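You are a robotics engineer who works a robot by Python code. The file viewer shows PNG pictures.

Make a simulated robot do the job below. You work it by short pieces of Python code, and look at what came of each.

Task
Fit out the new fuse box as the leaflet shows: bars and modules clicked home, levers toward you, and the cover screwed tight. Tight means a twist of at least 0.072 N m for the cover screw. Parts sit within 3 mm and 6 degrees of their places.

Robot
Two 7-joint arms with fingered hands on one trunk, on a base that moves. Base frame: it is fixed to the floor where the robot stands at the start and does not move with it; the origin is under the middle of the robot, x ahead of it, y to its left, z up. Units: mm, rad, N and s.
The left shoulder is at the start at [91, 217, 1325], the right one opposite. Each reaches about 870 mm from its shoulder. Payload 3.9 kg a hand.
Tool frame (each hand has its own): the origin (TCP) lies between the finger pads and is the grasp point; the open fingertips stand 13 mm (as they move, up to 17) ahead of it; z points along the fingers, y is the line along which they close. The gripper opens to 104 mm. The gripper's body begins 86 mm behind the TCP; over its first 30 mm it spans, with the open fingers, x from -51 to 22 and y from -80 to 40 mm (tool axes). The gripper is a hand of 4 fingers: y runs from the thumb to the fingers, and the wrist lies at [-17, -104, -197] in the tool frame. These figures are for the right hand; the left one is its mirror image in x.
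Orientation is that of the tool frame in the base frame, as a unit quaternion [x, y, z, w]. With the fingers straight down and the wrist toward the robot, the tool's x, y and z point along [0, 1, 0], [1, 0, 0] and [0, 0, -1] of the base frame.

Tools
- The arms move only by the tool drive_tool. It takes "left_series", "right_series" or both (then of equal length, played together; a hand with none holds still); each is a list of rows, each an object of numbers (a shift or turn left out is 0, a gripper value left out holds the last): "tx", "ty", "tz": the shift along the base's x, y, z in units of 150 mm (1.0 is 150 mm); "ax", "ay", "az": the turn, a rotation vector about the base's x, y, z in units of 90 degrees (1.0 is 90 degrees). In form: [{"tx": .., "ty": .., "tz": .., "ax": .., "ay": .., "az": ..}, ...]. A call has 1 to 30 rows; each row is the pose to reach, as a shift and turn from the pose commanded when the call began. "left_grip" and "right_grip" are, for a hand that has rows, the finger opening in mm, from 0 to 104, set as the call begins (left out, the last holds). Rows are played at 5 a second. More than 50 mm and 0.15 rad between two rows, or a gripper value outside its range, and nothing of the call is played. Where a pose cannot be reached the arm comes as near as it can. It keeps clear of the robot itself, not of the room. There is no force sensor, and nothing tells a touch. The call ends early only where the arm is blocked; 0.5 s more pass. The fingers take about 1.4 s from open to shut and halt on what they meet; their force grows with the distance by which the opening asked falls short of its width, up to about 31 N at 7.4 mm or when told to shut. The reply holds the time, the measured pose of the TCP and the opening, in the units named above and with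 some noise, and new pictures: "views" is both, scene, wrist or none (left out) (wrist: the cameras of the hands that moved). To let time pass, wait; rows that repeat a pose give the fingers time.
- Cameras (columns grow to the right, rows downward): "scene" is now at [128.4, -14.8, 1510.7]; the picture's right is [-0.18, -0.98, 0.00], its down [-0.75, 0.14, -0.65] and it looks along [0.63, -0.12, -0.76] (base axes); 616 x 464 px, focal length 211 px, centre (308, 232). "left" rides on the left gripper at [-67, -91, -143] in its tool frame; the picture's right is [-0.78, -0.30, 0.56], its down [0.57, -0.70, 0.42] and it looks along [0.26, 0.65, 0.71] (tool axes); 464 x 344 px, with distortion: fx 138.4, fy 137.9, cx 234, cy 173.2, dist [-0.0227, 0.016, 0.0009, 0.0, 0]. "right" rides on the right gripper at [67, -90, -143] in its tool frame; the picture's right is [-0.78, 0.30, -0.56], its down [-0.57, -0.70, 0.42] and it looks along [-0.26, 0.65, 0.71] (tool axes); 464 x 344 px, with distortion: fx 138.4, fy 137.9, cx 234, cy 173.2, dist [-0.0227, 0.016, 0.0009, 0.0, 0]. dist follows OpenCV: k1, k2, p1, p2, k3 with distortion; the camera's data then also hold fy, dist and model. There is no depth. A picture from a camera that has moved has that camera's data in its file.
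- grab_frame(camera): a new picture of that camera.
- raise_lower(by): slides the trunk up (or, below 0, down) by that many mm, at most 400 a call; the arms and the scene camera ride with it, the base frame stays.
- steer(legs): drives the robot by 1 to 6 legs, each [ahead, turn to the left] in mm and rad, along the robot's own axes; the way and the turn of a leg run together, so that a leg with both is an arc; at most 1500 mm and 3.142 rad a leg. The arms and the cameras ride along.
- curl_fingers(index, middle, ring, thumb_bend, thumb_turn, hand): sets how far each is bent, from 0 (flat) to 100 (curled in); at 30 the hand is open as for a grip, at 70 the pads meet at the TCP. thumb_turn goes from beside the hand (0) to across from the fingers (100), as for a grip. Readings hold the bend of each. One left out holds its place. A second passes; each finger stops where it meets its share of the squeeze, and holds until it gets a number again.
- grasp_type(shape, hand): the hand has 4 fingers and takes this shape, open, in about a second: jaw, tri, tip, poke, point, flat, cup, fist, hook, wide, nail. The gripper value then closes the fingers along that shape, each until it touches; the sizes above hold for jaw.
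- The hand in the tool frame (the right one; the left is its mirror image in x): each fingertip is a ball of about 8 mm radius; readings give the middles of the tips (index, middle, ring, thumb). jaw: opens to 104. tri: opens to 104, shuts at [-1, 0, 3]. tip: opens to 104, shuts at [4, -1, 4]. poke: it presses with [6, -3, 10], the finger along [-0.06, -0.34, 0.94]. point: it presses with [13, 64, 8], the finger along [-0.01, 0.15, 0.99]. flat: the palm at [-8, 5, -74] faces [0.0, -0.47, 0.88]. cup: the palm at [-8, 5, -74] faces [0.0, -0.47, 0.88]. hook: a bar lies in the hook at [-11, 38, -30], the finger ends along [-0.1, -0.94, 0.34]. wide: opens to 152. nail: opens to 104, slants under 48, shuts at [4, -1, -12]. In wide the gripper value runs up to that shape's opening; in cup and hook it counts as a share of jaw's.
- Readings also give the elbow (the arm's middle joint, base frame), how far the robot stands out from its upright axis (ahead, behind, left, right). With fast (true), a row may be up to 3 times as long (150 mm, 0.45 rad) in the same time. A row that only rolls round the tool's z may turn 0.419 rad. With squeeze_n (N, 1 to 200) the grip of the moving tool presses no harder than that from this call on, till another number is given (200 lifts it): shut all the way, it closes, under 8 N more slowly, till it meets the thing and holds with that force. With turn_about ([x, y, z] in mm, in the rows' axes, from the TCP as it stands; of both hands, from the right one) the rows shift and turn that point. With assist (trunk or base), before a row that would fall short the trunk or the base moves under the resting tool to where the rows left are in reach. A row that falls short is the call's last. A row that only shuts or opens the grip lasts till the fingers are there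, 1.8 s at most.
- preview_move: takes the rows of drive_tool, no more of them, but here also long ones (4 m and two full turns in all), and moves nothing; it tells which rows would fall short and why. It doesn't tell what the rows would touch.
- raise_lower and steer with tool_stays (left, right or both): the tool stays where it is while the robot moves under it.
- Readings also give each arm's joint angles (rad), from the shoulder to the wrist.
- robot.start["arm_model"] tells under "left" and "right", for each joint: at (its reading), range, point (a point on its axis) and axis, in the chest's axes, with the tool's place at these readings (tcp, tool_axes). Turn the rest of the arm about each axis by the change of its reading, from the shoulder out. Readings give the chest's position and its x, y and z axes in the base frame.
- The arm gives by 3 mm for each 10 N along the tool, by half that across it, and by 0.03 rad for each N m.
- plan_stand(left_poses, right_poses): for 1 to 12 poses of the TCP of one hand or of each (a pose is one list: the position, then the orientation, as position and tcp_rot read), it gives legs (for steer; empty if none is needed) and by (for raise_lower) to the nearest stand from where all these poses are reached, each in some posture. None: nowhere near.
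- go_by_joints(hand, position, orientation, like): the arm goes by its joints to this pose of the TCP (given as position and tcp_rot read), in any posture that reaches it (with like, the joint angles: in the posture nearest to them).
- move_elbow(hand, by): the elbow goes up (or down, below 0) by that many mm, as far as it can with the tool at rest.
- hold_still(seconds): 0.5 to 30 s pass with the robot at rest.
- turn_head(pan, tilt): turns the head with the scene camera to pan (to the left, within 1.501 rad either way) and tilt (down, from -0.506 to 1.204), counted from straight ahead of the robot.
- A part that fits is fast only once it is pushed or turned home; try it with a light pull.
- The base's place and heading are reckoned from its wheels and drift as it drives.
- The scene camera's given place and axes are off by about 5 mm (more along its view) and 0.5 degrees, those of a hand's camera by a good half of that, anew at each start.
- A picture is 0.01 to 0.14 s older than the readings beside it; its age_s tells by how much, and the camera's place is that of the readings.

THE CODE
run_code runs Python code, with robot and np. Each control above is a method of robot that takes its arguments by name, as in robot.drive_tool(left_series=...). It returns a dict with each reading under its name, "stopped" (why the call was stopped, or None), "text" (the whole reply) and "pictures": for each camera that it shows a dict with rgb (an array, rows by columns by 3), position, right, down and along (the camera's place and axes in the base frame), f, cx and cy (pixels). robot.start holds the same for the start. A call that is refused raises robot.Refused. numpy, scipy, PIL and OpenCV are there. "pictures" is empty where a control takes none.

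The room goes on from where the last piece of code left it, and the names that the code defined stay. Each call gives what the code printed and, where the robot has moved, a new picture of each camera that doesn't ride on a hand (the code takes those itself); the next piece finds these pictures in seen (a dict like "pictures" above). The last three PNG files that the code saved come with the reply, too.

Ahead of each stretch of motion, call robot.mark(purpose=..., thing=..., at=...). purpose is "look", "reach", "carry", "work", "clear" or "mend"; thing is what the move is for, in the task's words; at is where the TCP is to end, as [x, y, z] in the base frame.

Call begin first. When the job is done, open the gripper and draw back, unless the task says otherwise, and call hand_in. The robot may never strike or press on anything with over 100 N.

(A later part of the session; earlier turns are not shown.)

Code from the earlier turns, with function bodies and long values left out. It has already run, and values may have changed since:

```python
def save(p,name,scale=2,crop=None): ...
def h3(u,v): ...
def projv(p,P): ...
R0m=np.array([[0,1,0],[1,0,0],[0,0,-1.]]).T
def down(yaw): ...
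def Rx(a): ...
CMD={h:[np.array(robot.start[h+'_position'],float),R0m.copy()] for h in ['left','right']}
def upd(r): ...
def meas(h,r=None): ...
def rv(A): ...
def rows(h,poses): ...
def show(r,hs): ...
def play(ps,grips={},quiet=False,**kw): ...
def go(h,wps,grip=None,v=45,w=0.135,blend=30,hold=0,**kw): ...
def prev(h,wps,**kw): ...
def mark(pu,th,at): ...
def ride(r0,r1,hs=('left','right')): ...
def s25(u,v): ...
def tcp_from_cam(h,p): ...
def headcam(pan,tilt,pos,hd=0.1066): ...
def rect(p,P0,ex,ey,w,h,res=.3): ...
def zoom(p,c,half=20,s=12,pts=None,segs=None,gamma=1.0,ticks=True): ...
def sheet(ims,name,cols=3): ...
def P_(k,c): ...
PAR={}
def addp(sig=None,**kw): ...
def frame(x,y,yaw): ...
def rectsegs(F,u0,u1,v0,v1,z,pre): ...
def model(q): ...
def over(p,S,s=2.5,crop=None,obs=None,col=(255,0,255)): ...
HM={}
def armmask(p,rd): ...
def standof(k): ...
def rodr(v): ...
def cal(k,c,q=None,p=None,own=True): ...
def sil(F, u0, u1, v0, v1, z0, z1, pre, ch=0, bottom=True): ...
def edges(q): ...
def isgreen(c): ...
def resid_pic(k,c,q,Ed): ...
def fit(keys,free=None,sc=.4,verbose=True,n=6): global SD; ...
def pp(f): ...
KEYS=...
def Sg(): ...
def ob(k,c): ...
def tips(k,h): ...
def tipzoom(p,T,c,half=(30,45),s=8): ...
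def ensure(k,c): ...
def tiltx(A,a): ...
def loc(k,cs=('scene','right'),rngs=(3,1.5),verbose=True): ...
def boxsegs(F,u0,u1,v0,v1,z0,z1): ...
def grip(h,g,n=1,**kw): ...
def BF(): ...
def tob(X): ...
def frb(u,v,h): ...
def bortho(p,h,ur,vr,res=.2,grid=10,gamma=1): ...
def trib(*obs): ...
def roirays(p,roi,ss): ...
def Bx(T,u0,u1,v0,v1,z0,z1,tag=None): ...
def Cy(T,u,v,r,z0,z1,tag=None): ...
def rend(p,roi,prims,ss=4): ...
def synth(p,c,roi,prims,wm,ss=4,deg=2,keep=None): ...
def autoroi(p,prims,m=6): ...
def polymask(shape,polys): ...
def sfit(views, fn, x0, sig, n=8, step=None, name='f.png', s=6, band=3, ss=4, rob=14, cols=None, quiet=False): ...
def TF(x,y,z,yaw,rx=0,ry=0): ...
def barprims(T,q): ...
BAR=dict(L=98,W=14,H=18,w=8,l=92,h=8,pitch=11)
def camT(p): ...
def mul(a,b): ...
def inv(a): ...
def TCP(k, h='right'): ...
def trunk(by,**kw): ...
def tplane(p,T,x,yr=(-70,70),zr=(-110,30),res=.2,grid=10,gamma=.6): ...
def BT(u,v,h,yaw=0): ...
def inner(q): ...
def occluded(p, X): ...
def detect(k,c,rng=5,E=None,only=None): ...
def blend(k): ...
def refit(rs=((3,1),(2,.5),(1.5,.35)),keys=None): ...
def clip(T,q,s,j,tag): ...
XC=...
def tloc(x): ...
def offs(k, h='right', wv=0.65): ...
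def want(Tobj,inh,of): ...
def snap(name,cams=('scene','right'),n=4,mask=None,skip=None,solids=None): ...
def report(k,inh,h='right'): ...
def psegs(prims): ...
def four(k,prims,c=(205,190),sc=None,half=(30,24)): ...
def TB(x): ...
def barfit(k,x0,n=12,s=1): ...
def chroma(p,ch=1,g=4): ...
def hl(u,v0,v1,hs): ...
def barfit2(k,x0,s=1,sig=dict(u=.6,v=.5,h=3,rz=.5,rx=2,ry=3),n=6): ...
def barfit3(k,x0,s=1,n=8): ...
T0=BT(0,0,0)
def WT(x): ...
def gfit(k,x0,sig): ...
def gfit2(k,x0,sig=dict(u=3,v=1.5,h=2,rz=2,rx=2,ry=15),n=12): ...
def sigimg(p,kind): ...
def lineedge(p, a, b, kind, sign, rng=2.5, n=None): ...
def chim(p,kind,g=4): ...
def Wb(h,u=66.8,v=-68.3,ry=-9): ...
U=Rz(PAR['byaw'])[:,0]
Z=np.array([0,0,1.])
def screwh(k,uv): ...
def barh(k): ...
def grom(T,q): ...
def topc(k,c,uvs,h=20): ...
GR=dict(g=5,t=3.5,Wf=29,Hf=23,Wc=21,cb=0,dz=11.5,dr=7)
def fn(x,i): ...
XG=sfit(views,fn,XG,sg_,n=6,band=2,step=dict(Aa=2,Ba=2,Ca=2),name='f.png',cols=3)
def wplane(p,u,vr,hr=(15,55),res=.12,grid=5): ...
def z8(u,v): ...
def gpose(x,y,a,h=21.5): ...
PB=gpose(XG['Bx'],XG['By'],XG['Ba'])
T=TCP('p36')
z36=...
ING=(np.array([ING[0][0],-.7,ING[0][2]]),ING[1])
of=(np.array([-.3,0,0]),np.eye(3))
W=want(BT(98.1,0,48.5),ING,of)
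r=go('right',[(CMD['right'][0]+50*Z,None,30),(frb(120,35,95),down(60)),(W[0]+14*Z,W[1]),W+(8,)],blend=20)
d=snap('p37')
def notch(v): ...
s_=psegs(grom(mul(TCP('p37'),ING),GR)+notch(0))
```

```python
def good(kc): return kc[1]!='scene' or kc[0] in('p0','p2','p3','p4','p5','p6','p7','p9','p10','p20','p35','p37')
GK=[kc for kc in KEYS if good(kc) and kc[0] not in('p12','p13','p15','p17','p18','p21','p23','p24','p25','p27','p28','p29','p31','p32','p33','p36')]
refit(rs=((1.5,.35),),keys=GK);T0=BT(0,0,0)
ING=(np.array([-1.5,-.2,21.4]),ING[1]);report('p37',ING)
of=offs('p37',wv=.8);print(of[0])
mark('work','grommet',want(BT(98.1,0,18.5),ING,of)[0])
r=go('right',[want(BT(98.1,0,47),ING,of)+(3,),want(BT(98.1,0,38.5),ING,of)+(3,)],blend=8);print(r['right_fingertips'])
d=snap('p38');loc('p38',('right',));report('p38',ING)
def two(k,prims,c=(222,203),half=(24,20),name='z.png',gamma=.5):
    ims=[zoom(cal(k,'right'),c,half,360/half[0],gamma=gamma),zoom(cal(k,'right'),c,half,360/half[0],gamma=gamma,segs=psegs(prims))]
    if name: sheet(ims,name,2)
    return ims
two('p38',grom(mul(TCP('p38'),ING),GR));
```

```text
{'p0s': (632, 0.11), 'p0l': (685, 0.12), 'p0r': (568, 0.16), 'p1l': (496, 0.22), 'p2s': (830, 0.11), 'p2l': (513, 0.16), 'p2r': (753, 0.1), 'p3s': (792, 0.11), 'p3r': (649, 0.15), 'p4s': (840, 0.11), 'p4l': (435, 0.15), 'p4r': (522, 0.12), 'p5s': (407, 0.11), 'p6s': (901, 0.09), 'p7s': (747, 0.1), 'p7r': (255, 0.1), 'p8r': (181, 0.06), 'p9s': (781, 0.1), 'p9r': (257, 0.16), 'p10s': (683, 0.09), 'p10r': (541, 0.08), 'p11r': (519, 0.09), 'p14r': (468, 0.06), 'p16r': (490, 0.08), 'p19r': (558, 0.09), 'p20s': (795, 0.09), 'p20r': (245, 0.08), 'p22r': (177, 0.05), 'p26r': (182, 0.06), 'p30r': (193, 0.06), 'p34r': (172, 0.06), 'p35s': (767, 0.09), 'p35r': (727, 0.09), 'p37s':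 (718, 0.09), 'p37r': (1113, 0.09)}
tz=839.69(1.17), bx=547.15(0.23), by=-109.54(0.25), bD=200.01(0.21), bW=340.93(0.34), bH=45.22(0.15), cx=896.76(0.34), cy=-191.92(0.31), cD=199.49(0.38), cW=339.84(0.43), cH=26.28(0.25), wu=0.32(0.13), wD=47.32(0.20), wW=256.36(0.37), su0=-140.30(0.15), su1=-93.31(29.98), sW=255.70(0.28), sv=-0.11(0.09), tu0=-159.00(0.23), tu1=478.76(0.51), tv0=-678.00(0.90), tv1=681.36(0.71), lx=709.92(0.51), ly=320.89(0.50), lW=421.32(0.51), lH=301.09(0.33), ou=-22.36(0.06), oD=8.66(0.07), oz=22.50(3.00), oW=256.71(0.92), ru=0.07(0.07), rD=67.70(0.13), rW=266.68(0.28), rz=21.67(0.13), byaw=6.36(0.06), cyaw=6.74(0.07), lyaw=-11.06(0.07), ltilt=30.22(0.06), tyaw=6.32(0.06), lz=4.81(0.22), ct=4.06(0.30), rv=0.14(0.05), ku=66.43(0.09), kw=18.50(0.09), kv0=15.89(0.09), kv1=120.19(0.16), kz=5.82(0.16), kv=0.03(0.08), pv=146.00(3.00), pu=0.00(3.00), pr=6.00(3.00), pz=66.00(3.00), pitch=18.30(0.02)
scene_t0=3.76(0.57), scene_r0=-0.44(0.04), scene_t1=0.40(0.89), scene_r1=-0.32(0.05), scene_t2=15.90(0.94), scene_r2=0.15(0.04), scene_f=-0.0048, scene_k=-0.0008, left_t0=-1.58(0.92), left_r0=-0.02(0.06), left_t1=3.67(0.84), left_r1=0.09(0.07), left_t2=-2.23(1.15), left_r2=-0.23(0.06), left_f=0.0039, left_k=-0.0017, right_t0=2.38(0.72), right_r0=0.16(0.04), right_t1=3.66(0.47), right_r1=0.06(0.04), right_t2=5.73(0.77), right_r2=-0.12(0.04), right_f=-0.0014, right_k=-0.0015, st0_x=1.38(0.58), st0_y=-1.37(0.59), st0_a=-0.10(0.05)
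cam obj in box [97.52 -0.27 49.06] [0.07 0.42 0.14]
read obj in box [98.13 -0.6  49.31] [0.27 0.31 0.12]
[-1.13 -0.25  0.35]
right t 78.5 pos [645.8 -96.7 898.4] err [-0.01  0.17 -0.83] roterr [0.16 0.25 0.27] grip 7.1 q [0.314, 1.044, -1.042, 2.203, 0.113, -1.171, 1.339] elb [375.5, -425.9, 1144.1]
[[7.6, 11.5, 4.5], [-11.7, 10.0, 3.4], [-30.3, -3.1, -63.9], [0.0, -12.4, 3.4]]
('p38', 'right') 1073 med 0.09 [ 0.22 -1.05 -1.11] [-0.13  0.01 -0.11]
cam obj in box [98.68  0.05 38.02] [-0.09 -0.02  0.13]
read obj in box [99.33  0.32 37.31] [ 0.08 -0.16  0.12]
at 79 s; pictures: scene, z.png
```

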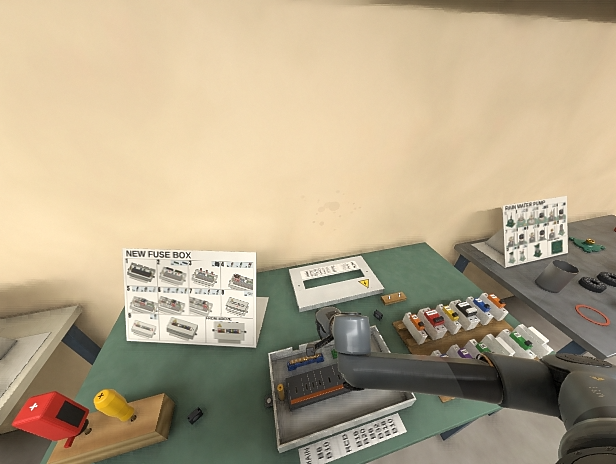

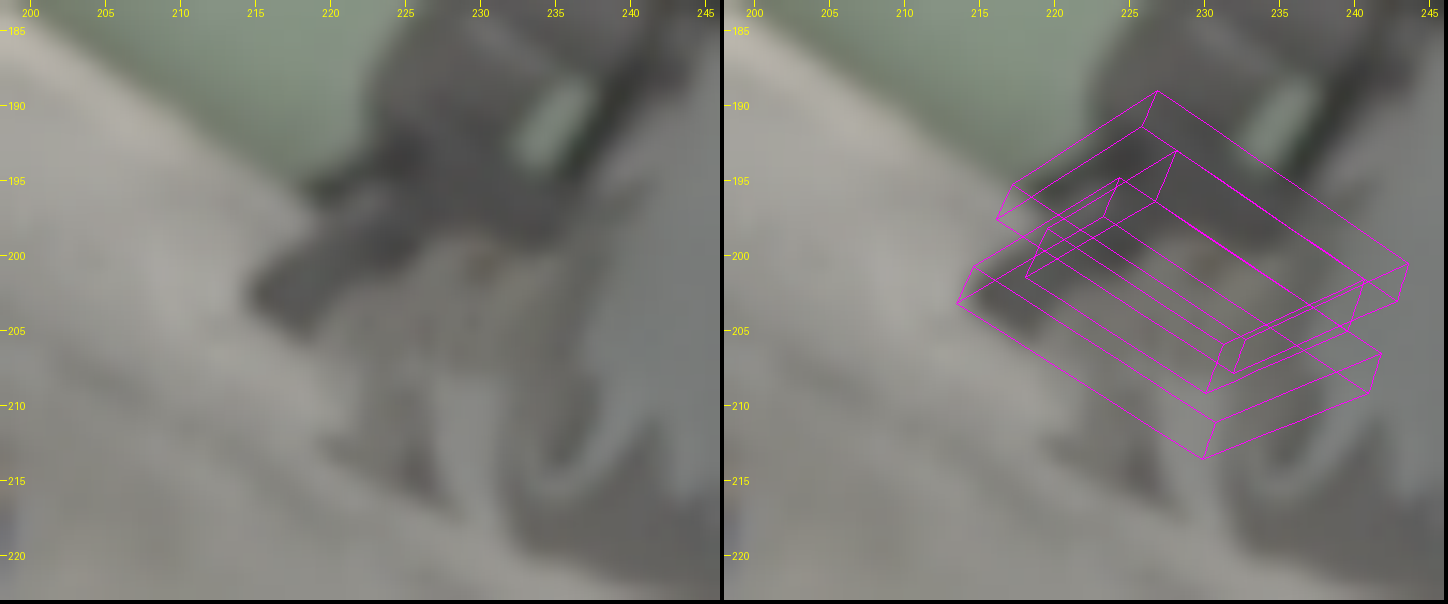

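```python
of=(of[0]+.3*U,of[1])
r=go('right',[want(BT(98.1,0,24),ING,of)+(7,),want(BT(98.1,0,13),ING,of)+(4,)],blend=8,grip=0,squeeze_n=25,hold=1);print(r['right_fingertips'])
d=snap('p39');loc('p39',('right',));report('p39',ING)
sheet(two('p39',grom(mul(TCP('p39'),ING),GR),name=None)+two('p39',grom(BT(98.1,0,18.5),GR)+notch(0),name=None),'z.png',2)
```

```text
right t 80.0 pos [645.3 -96.6 878.9] err [-0.21  0.31  5.17] roterr [ 0.26 -0.15  0.36] grip 7.4 q [0.302, 1.021, -1.073, 2.143, 0.061, -1.121, 1.361] elb [374.2, -421.1, 1135.5]
[[7.6, 11.5, 4.5], [-11.7, 10.0, 3.4], [-30.3, -3.1, -63.9], [0.0, -12.1, 2.6]]
('p39', 'right') 969 med 0.09 [ 0.26 -0.37 -0.63] [-0.12 -0.04 -0.11]
cam obj in box [98.39  0.26 18.24] [ 0.03 -0.43  0.2 ]
read obj in box [98.99  0.5  17.81] [ 0.13 -0.57  0.21]
at 80 s; pictures: scene, z.png
```

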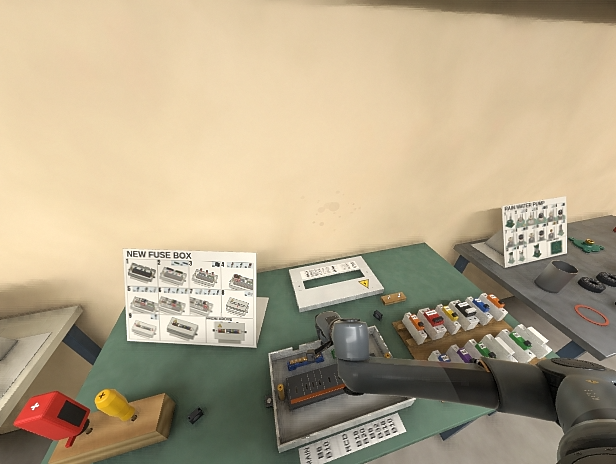

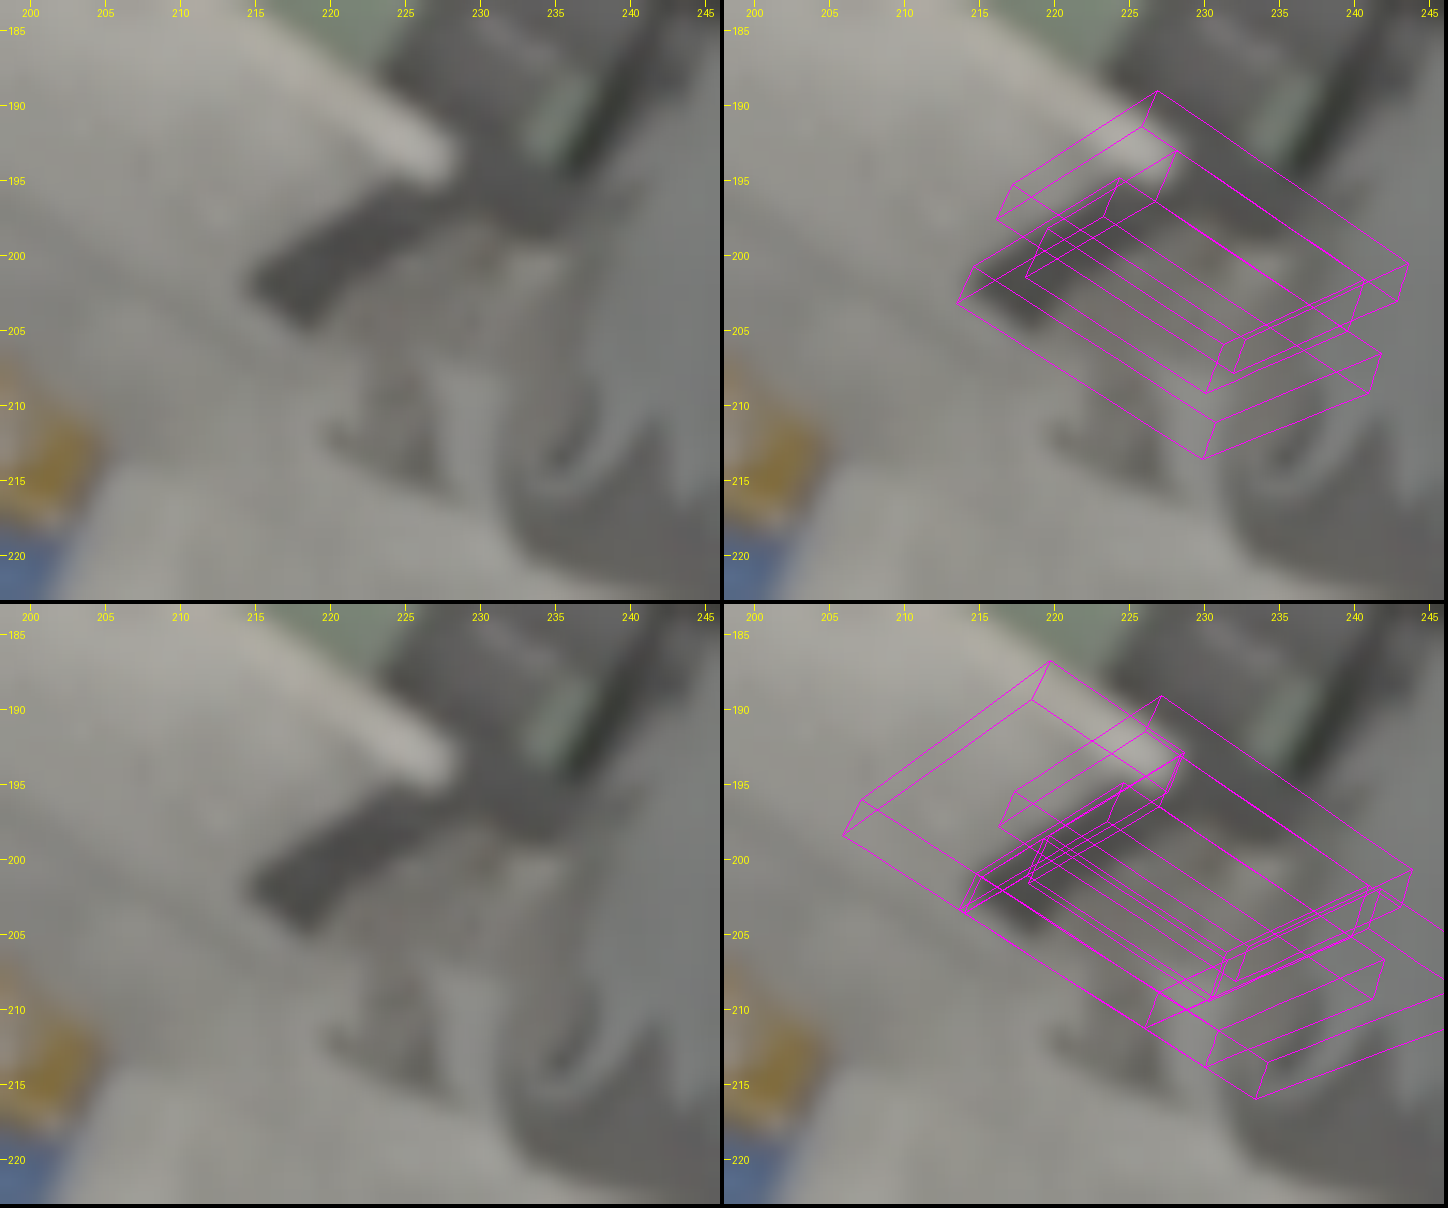

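```python
mark('clear','grommet',CMD['right'][0]+45*Z)
c=CMD['right'][0].copy()
r=go('right',[(c+4.5*Z,None,5)],blend=2)
r=go('right',[(c+6*Z,None,1),(c+48*Z,None,25)],grip=27,blend=10)
d=snap('p40');loc('p40',('right',))
im=two('p40',grom(BT(98.1,0,18.5),GR)+notch(0),c=tuple(projv(cal('p40','right'),frb(98,0,32))[0]),name=None)
# height of the bars seen from the front
p=cal('p40','right');X=frb(66,68,20)
im+=two('p40',barprims(BT(66.5,68.7,4.3),BAR)+barprims(BT(66.5,-68.3,4.3),BAR),c=tuple(projv(p,frb(66,30,20))[0]),half=(72,50),name=None)
sheet(im,'z.png',2)
PC=gpose(XG['Cx'],XG['Cy'],XG['Ca']-180)
rr=prev('right',[(frb(125,-120,100),down(-25)),(PC[0]+45*Z,PC[1]),PC+(20,)])
```

```text
right t 80.6 pos [645.4 -96.5 879.3] err [-0.11  0.41  1.07] roterr [0.25 0.02 0.27] grip 7.4 q [0.302, 1.021, -1.073, 2.149, 0.066, -1.129, 1.36] elb [374.2, -421.1, 1135.5]
right t 82.8 pos [645.  -98.7 922.1] err [-0.51 -1.79  0.37] roterr [0.01 0.08 0.36] grip 26.8 q [0.325, 1.073, -1.014, 2.26, 0.155, -1.208, 1.33] elb [372.4, -429.5, 1154.3]
('p40', 'right') 1152 med 0.09 [-0.84 -0.43 -0.09] [-0.1  -0.05 -0.03]
13 every row is in reach
right fingertips at the last pose, as now bent (base frame): [[739.0, -320.0, 857.0], [722.0, -330.0, 857.0], [691.0, -317.0, 915.0], [708.0, -287.0, 858.0]]
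at 83 s; pictures: scene, z.png
```

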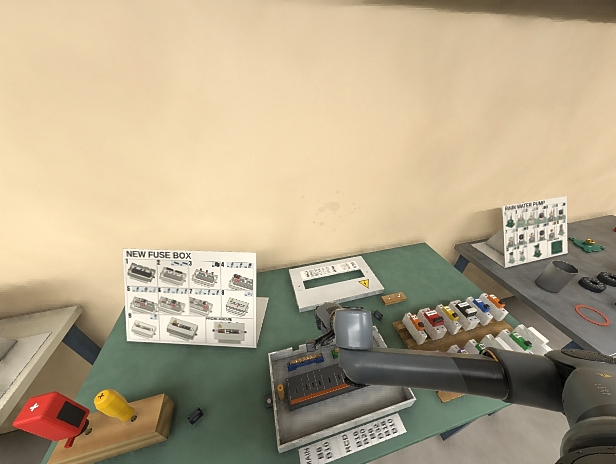

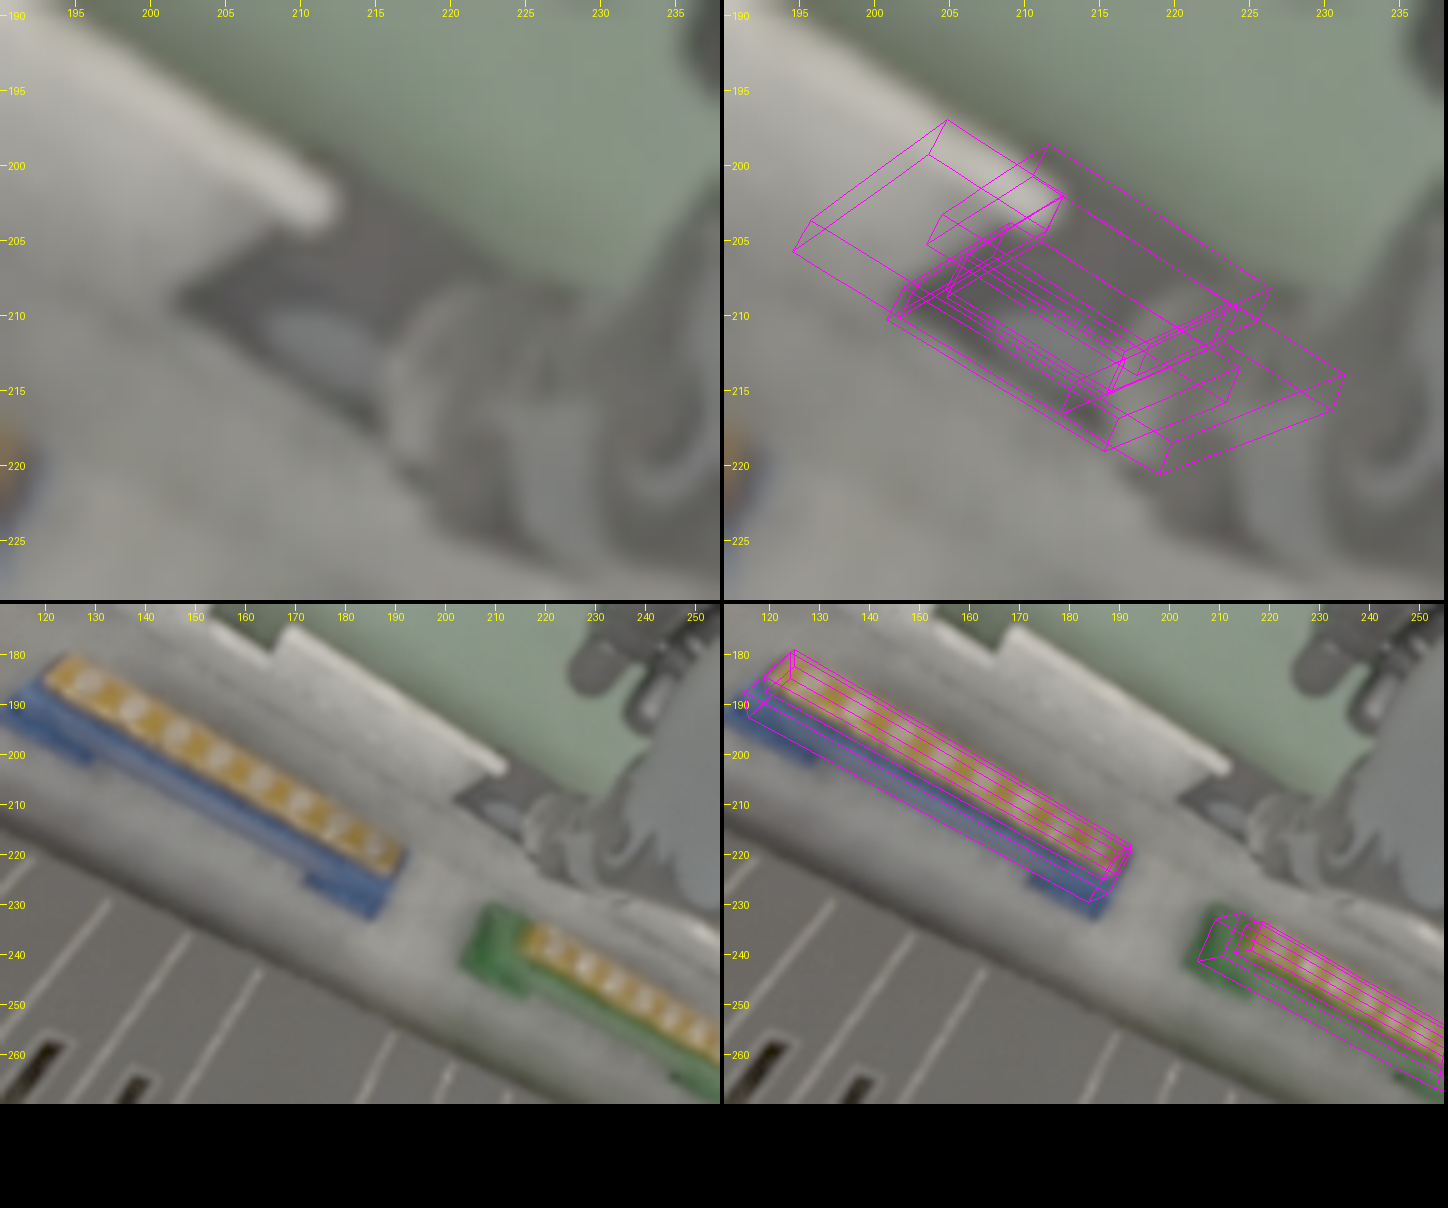

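```python
def barcheck(ks):
    for s in(1,-1):
        views=[(cal(k,'right'),'right',HM['right']) for k in ks]
        sfit(views,lambda x,i:barprims(BT(66.45,s*68.4+.15,x['h']),BAR)+clip(T0,XC,s,1,'c')+clip(T0,XC,s,0,'c'),dict(h=5.3),dict(h=3),n=4,band=1,name=None,ss=3)
barcheck(['p37','p38','p40'])
mark('reach','grommet',PC[0])
r=go('right',[(frb(125,-120,100),down(-25)),(PC[0]+45*Z,PC[1]),PC+(20,)],grip=30,squeeze_n=15)
d=snap('p41');loc('p41',('right',));print(TCP('p41')[0]-PC[0])
two('p41',grom(TF(XG['Cx'],XG['Cy'],PAR['tz'],XG['Ca']-180),GR),c=(225,200));
save(d['right'],'r.png',3)
```

```text
h=1.96(0.19) rms [5.8, 5.9, 5.7]
h=6.68(0.38) rms [5.2, 5.4, 5.1]
right t 85.8 pos [ 719.5 -305.8  860.2] err [-0.85  0.36 -0.99] roterr [ 0.14 -0.08  0.26] grip 29.3 q [0.269, 0.991, -0.796, 1.803, 0.274, -1.497, 1.943] elb [369.4, -418.5, 1133.1]
('p41', 'right') 472 med 0.14 [-0.25 -0.92  0.16] [-0.09  0.12 -0.13]
[-0.66 -0.3  -0.71]
at 86 s; pictures: scene, z.png, r.png
```

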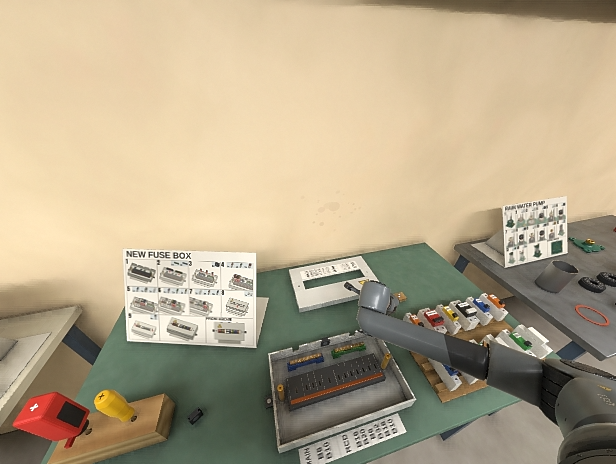

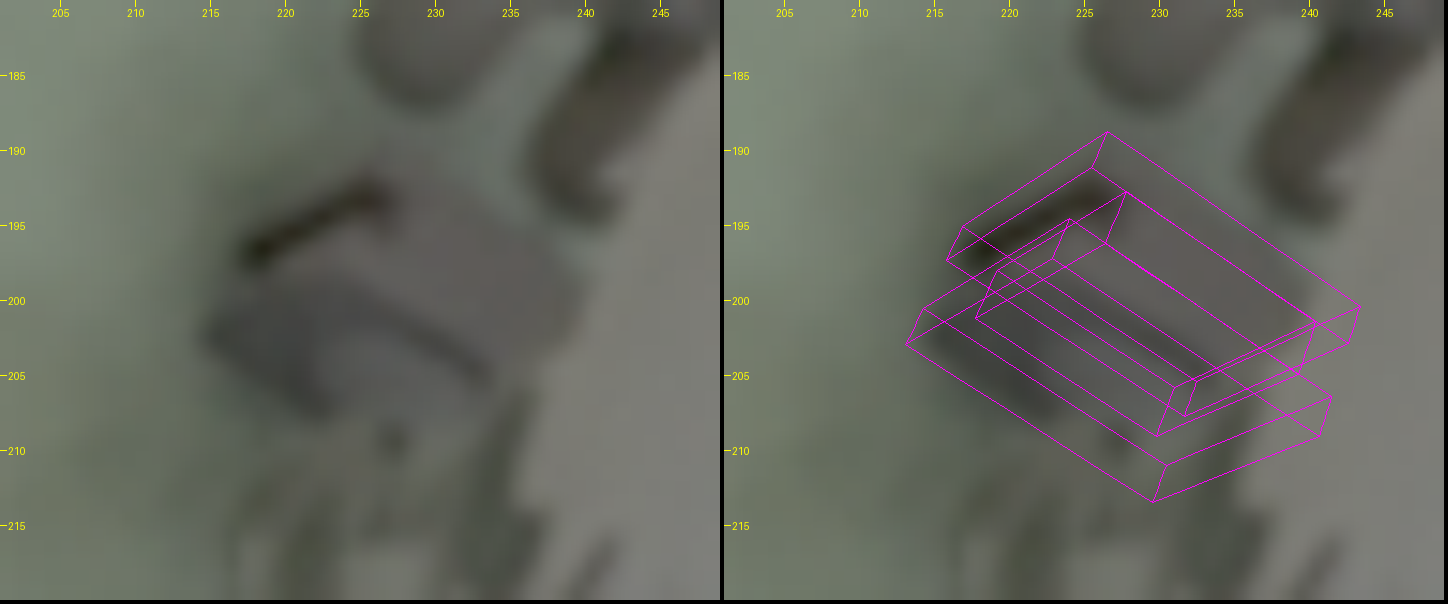

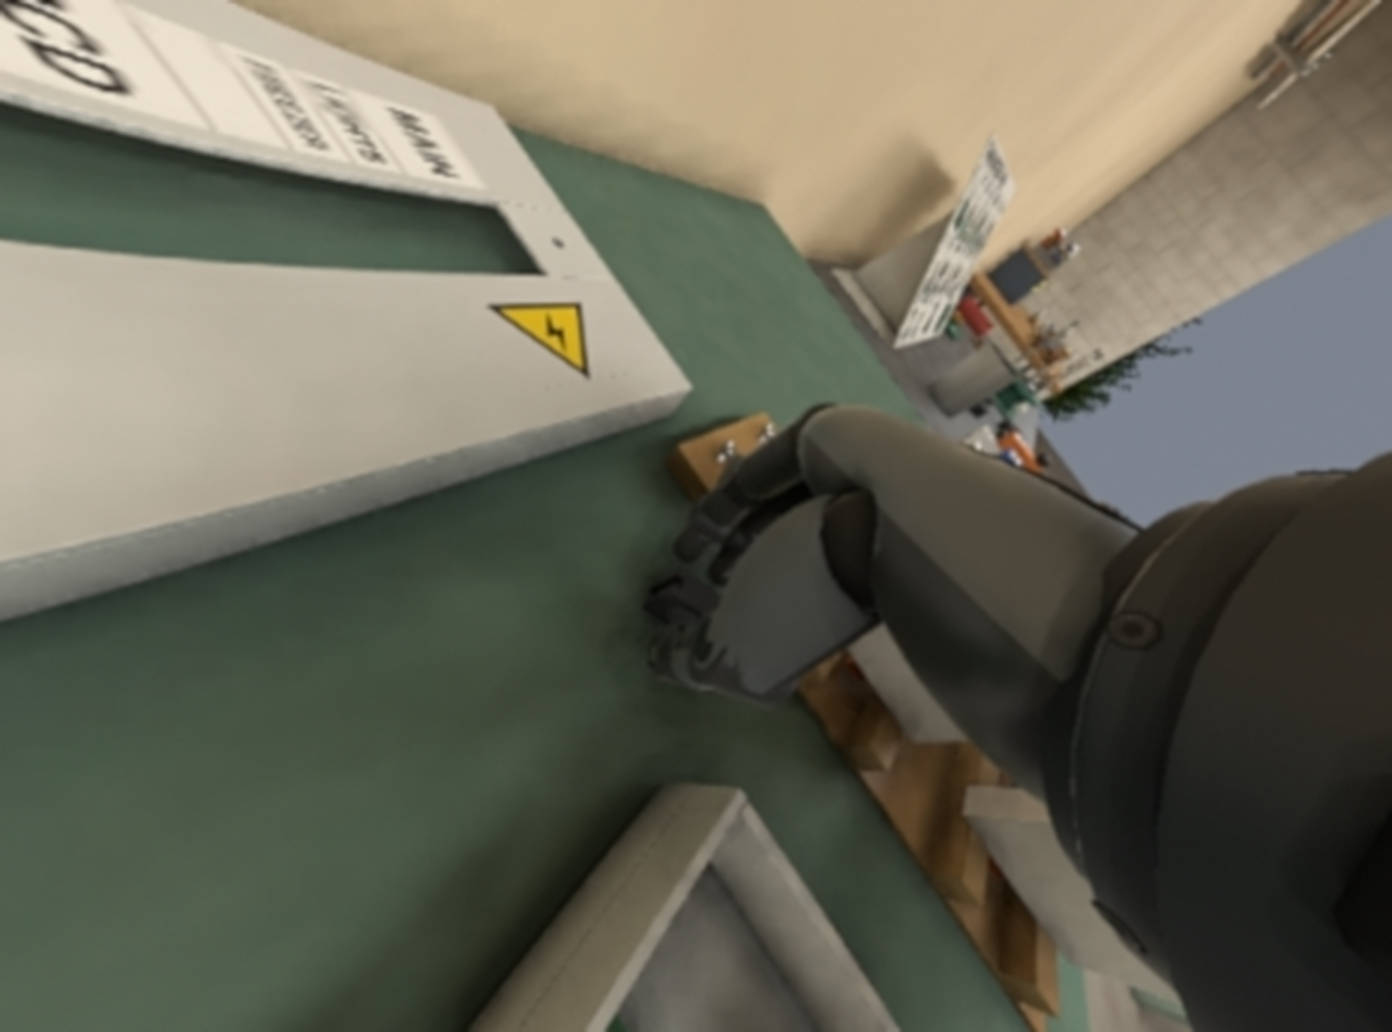

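```python
r=grip('right',0);print(r['right_fingertips'])
d=snap('p42');loc('p42',('right',));T=TCP('p42');print(mul(inv(T),TF(XG['Cx'],XG['Cy'],PAR['tz'],XG['Ca']-180))[0])
of=(np.array([-.8,0,0]),np.eye(3))
W=want(BT(98.1,-90.1,48.5),ING,of)
mark('carry','grommet',W[0]-30*Z)
r=go('right',[(CMD['right'][0]+62*Z,None,30),(W[0]+16*Z,W[1]),W+(8,)],blend=20);print(r['right_fingertips'])
d=snap('p43');loc('p43',('right',));report('p43',ING)
sheet(two('p36',grom(mul(TCP('p36'),ING),GR),name=None)[1:]+two('p42',grom(mul(TCP('p42'),ING),GR),name=None)[1:]+two('p37',grom(mul(TCP('p37'),ING),GR),name=None)[1:]+two('p43',grom(mul(TCP('p43'),ING),GR),name=None)[1:],'z.png',2)
over(cal('p35','right'),dict(enumerate(psegs(barprims(BT(66.45,68.5,4.3),BAR)+barprims(BT(66.45,-68.3,4.3),BAR)))),6,(0,0,240,200)).save('a.png')
```

```text
right t 87.1 pos [ 719.3 -306.   860.5] err [-1.05  0.16 -0.69] roterr [ 0.14 -0.08  0.26] grip 9.3 q [0.267, 0.993, -0.796, 1.805, 0.274, -1.497, 1.943] elb [369.4, -420.8, 1134.7]
[[8.2, 11.9, 3.5], [-11.1, 12.6, 4.1], [-30.1, -7.6, -54.4], [-0.3, -13.2, 2.9]]
('p42', 'right') 470 med 0.14 [-0.31 -0.87  0.21] [-0.07  0.13 -0.12]
[-0.49 -0.66 21.02]
right t 90.3 pos [ 654.6 -187.9  909.8] err [-0.86 -1.24  0.22] roterr [0.08 0.01 0.28] grip 8.9 q [0.145, 1.302, -0.857, 2.234, 0.227, -0.932, 1.285] elb [333.5, -470.1, 1201.1]
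[[8.2, 11.9, 3.5], [-11.2, 12.5, 2.9], [-30.1, -5.1, -63.2], [0.3, -12.3, 3.3]]
('p43', 'right') 1014 med 0.09 [ 0.11 -0.84  0.12] [-0.12 -0.01 -0.02]
cam obj in box [ 97.82 -90.64  48.29] [0.1  0.18 0.15]
read obj in box [ 97.91 -91.29  48.71] [ 0.09 -0.    0.28]
at 90 s; pictures: scene, z.png, a.png
```

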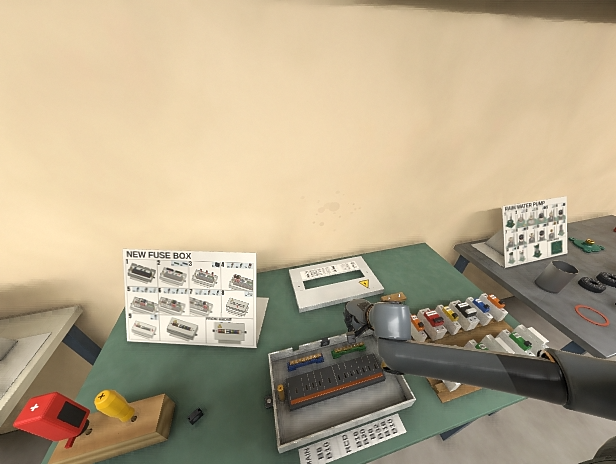

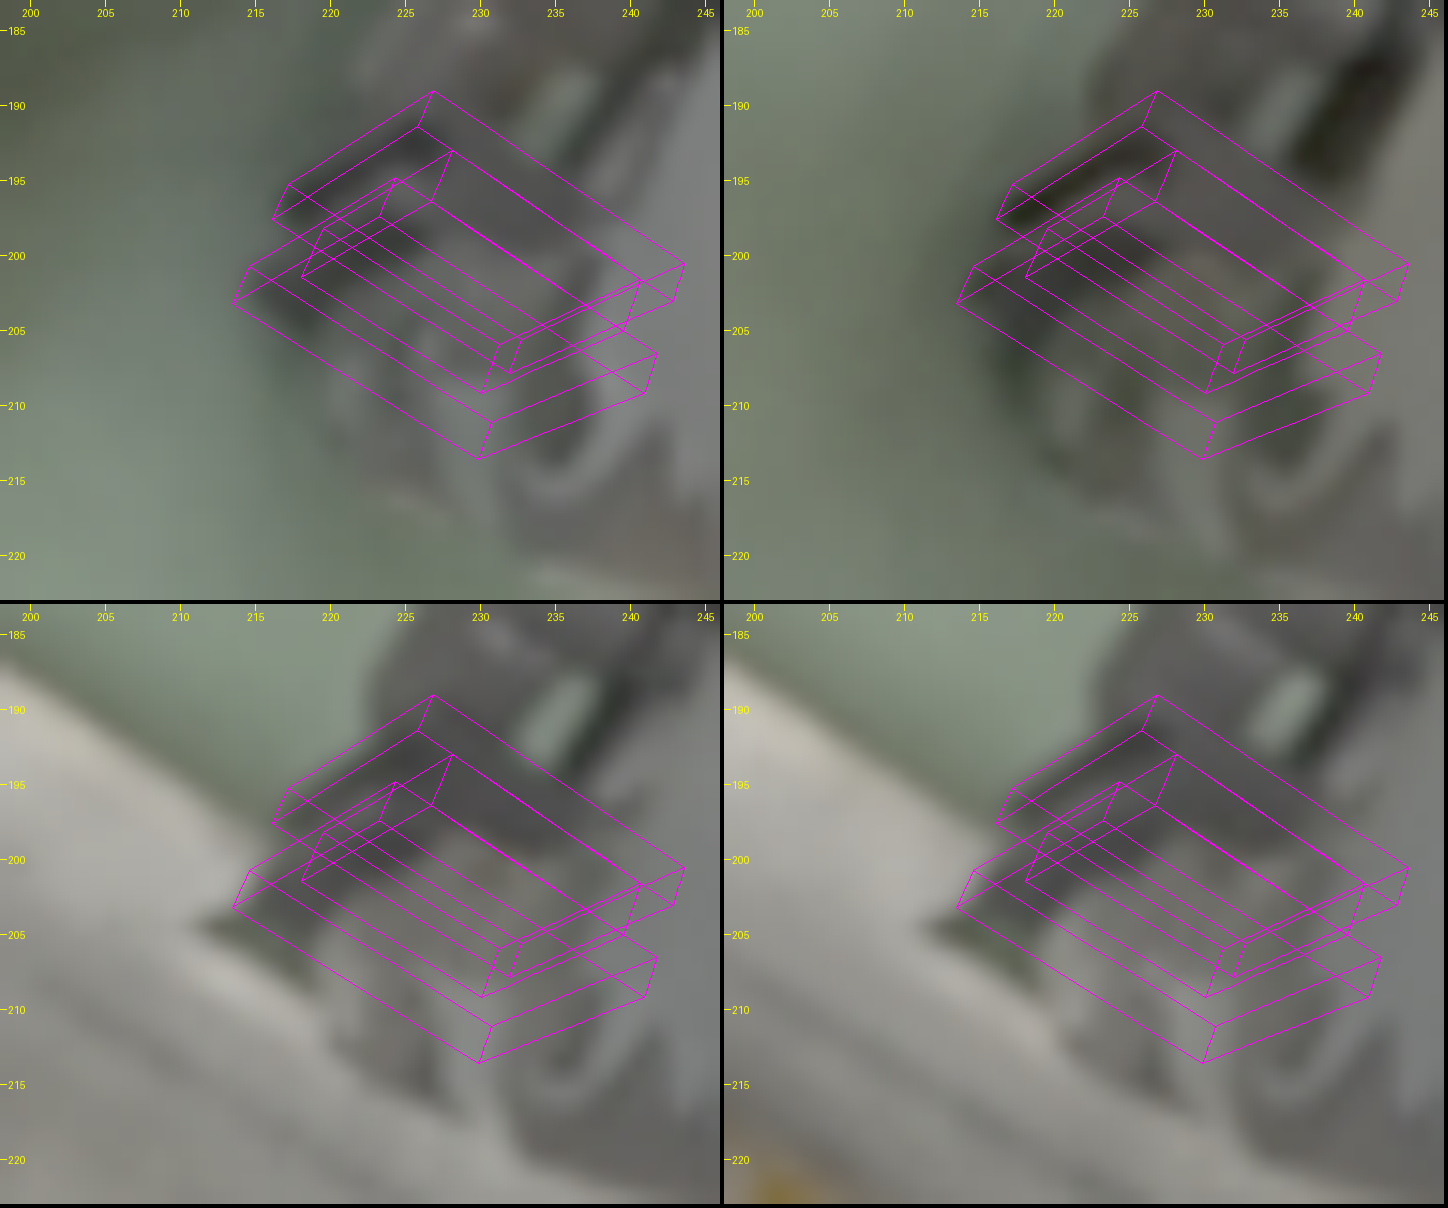

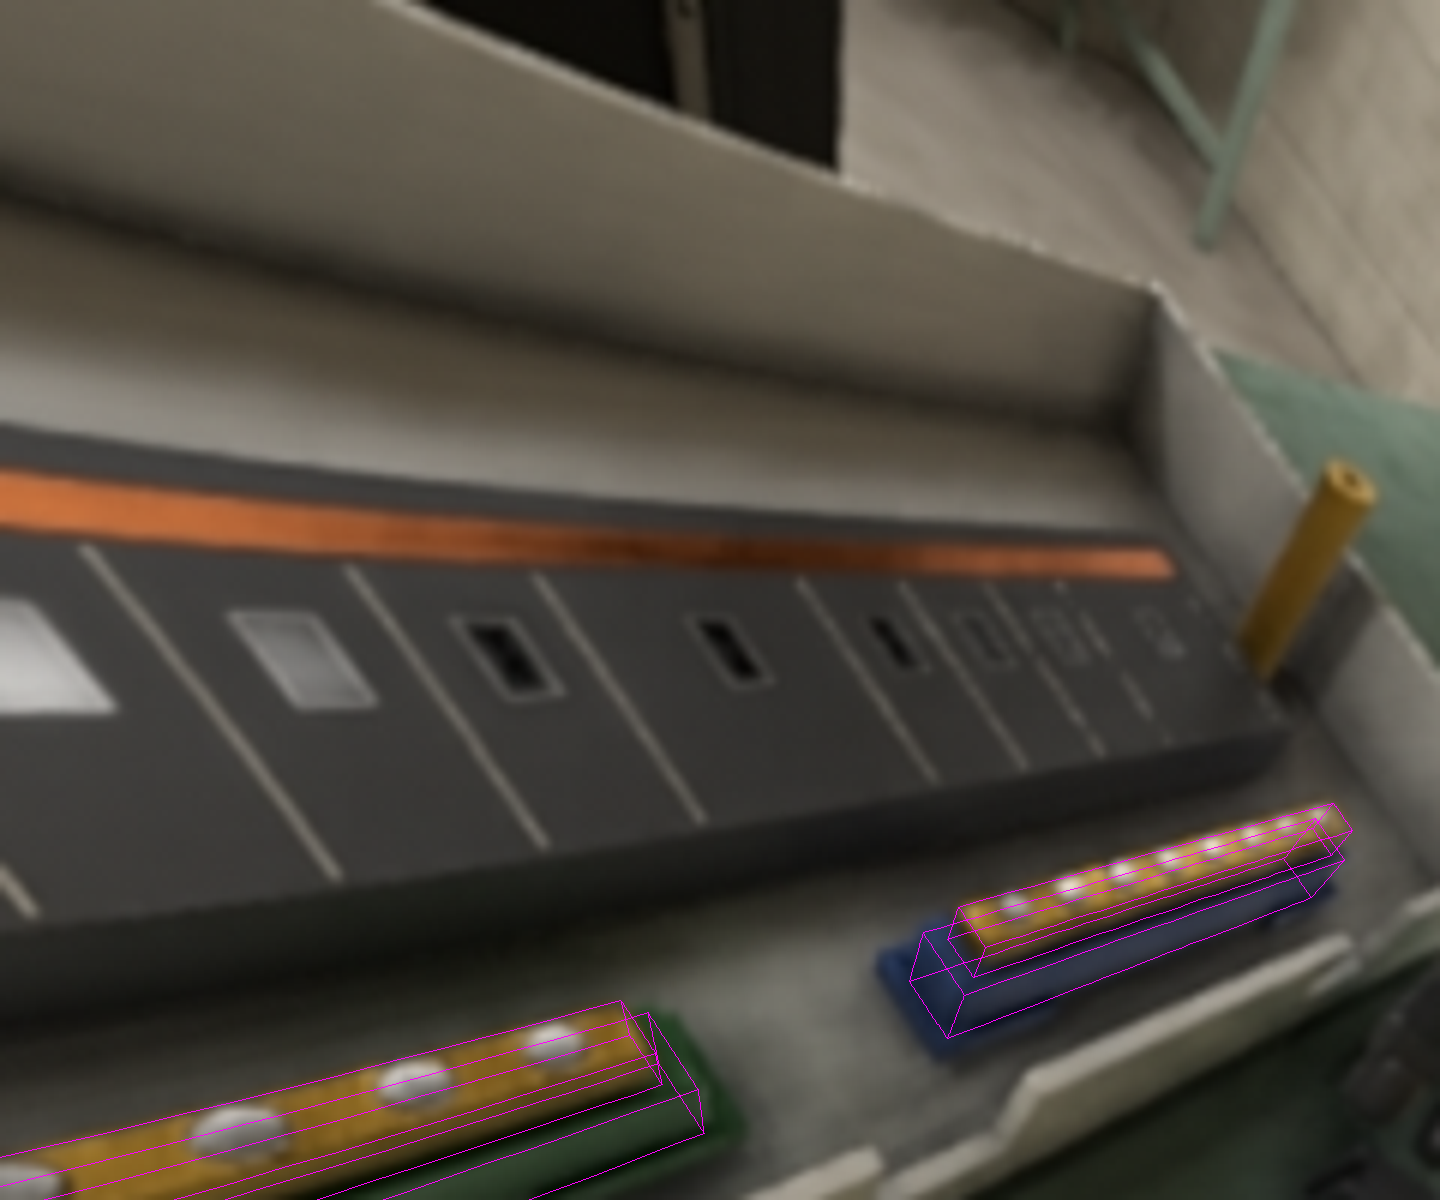

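```python
def put_grommet(k,v,inh):
    of=offs(k,wv=.8);print(of[0])
    mark('work','grommet',want(BT(98.1,v,18.5),inh,of)[0])
    r=go('right',[want(BT(98.1,v,47),inh,of)+(3,),want(BT(98.1,v,38.5),inh,of)+(3,)],blend=8)
    if meas('right')[0][2]-CMD['right'][0][2]>1.8: print('RESISTS');return False
    r=go('right',[want(BT(98.1,v,24),inh,of)+(7,),want(BT(98.1,v,13.5),inh,of)+(4,)],blend=8,grip=0,squeeze_n=25,hold=1);print(r['right_fingertips'])
    return True
IC=(np.array([-1.25,-.2,21.2]),ING[1])
ok=put_grommet('p43',-90.1,IC)
d=snap('p44');loc('p44',('right',));report('p44',IC)
two('p44',grom(mul(TCP('p44'),IC),GR));
```

```text
[-0.93 -0.72 -0.12]
right t 91.4 pos [ 655.5 -185.9  898.3] err [-0.12  0.29 -1.2 ] roterr [0.17 0.16 0.38] grip 8.9 q [0.14, 1.276, -0.869, 2.208, 0.204, -0.923, 1.283] elb [334.8, -464.9, 1197.1]
right t 92.9 pos [ 655.4 -186.5  879.1] err [-0.22 -0.31  4.6 ] roterr [ 0.26 -0.08  0.3 ] grip 7.3 q [0.14, 1.239, -0.906, 2.152, 0.15, -0.894, 1.3] elb [335.2, -465.1, 1183.3]
[[8.5, 11.0, 4.3], [-11.0, 12.3, 2.3], [-30.3, -3.8, -63.9], [0.3, -12.3, 3.3]]
('p44', 'right') 868 med 0.07 [ 0.19  0.39 -0.42] [-0.11 -0.06 -0.06]
cam obj in box [ 97.61 -90.01  17.72] [ 0.07 -0.13  0.09]
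read obj in box [ 98.95 -89.71  18.21] [ 0.15 -0.25  0.12]
at 93 s; pictures: scene, z.png
```

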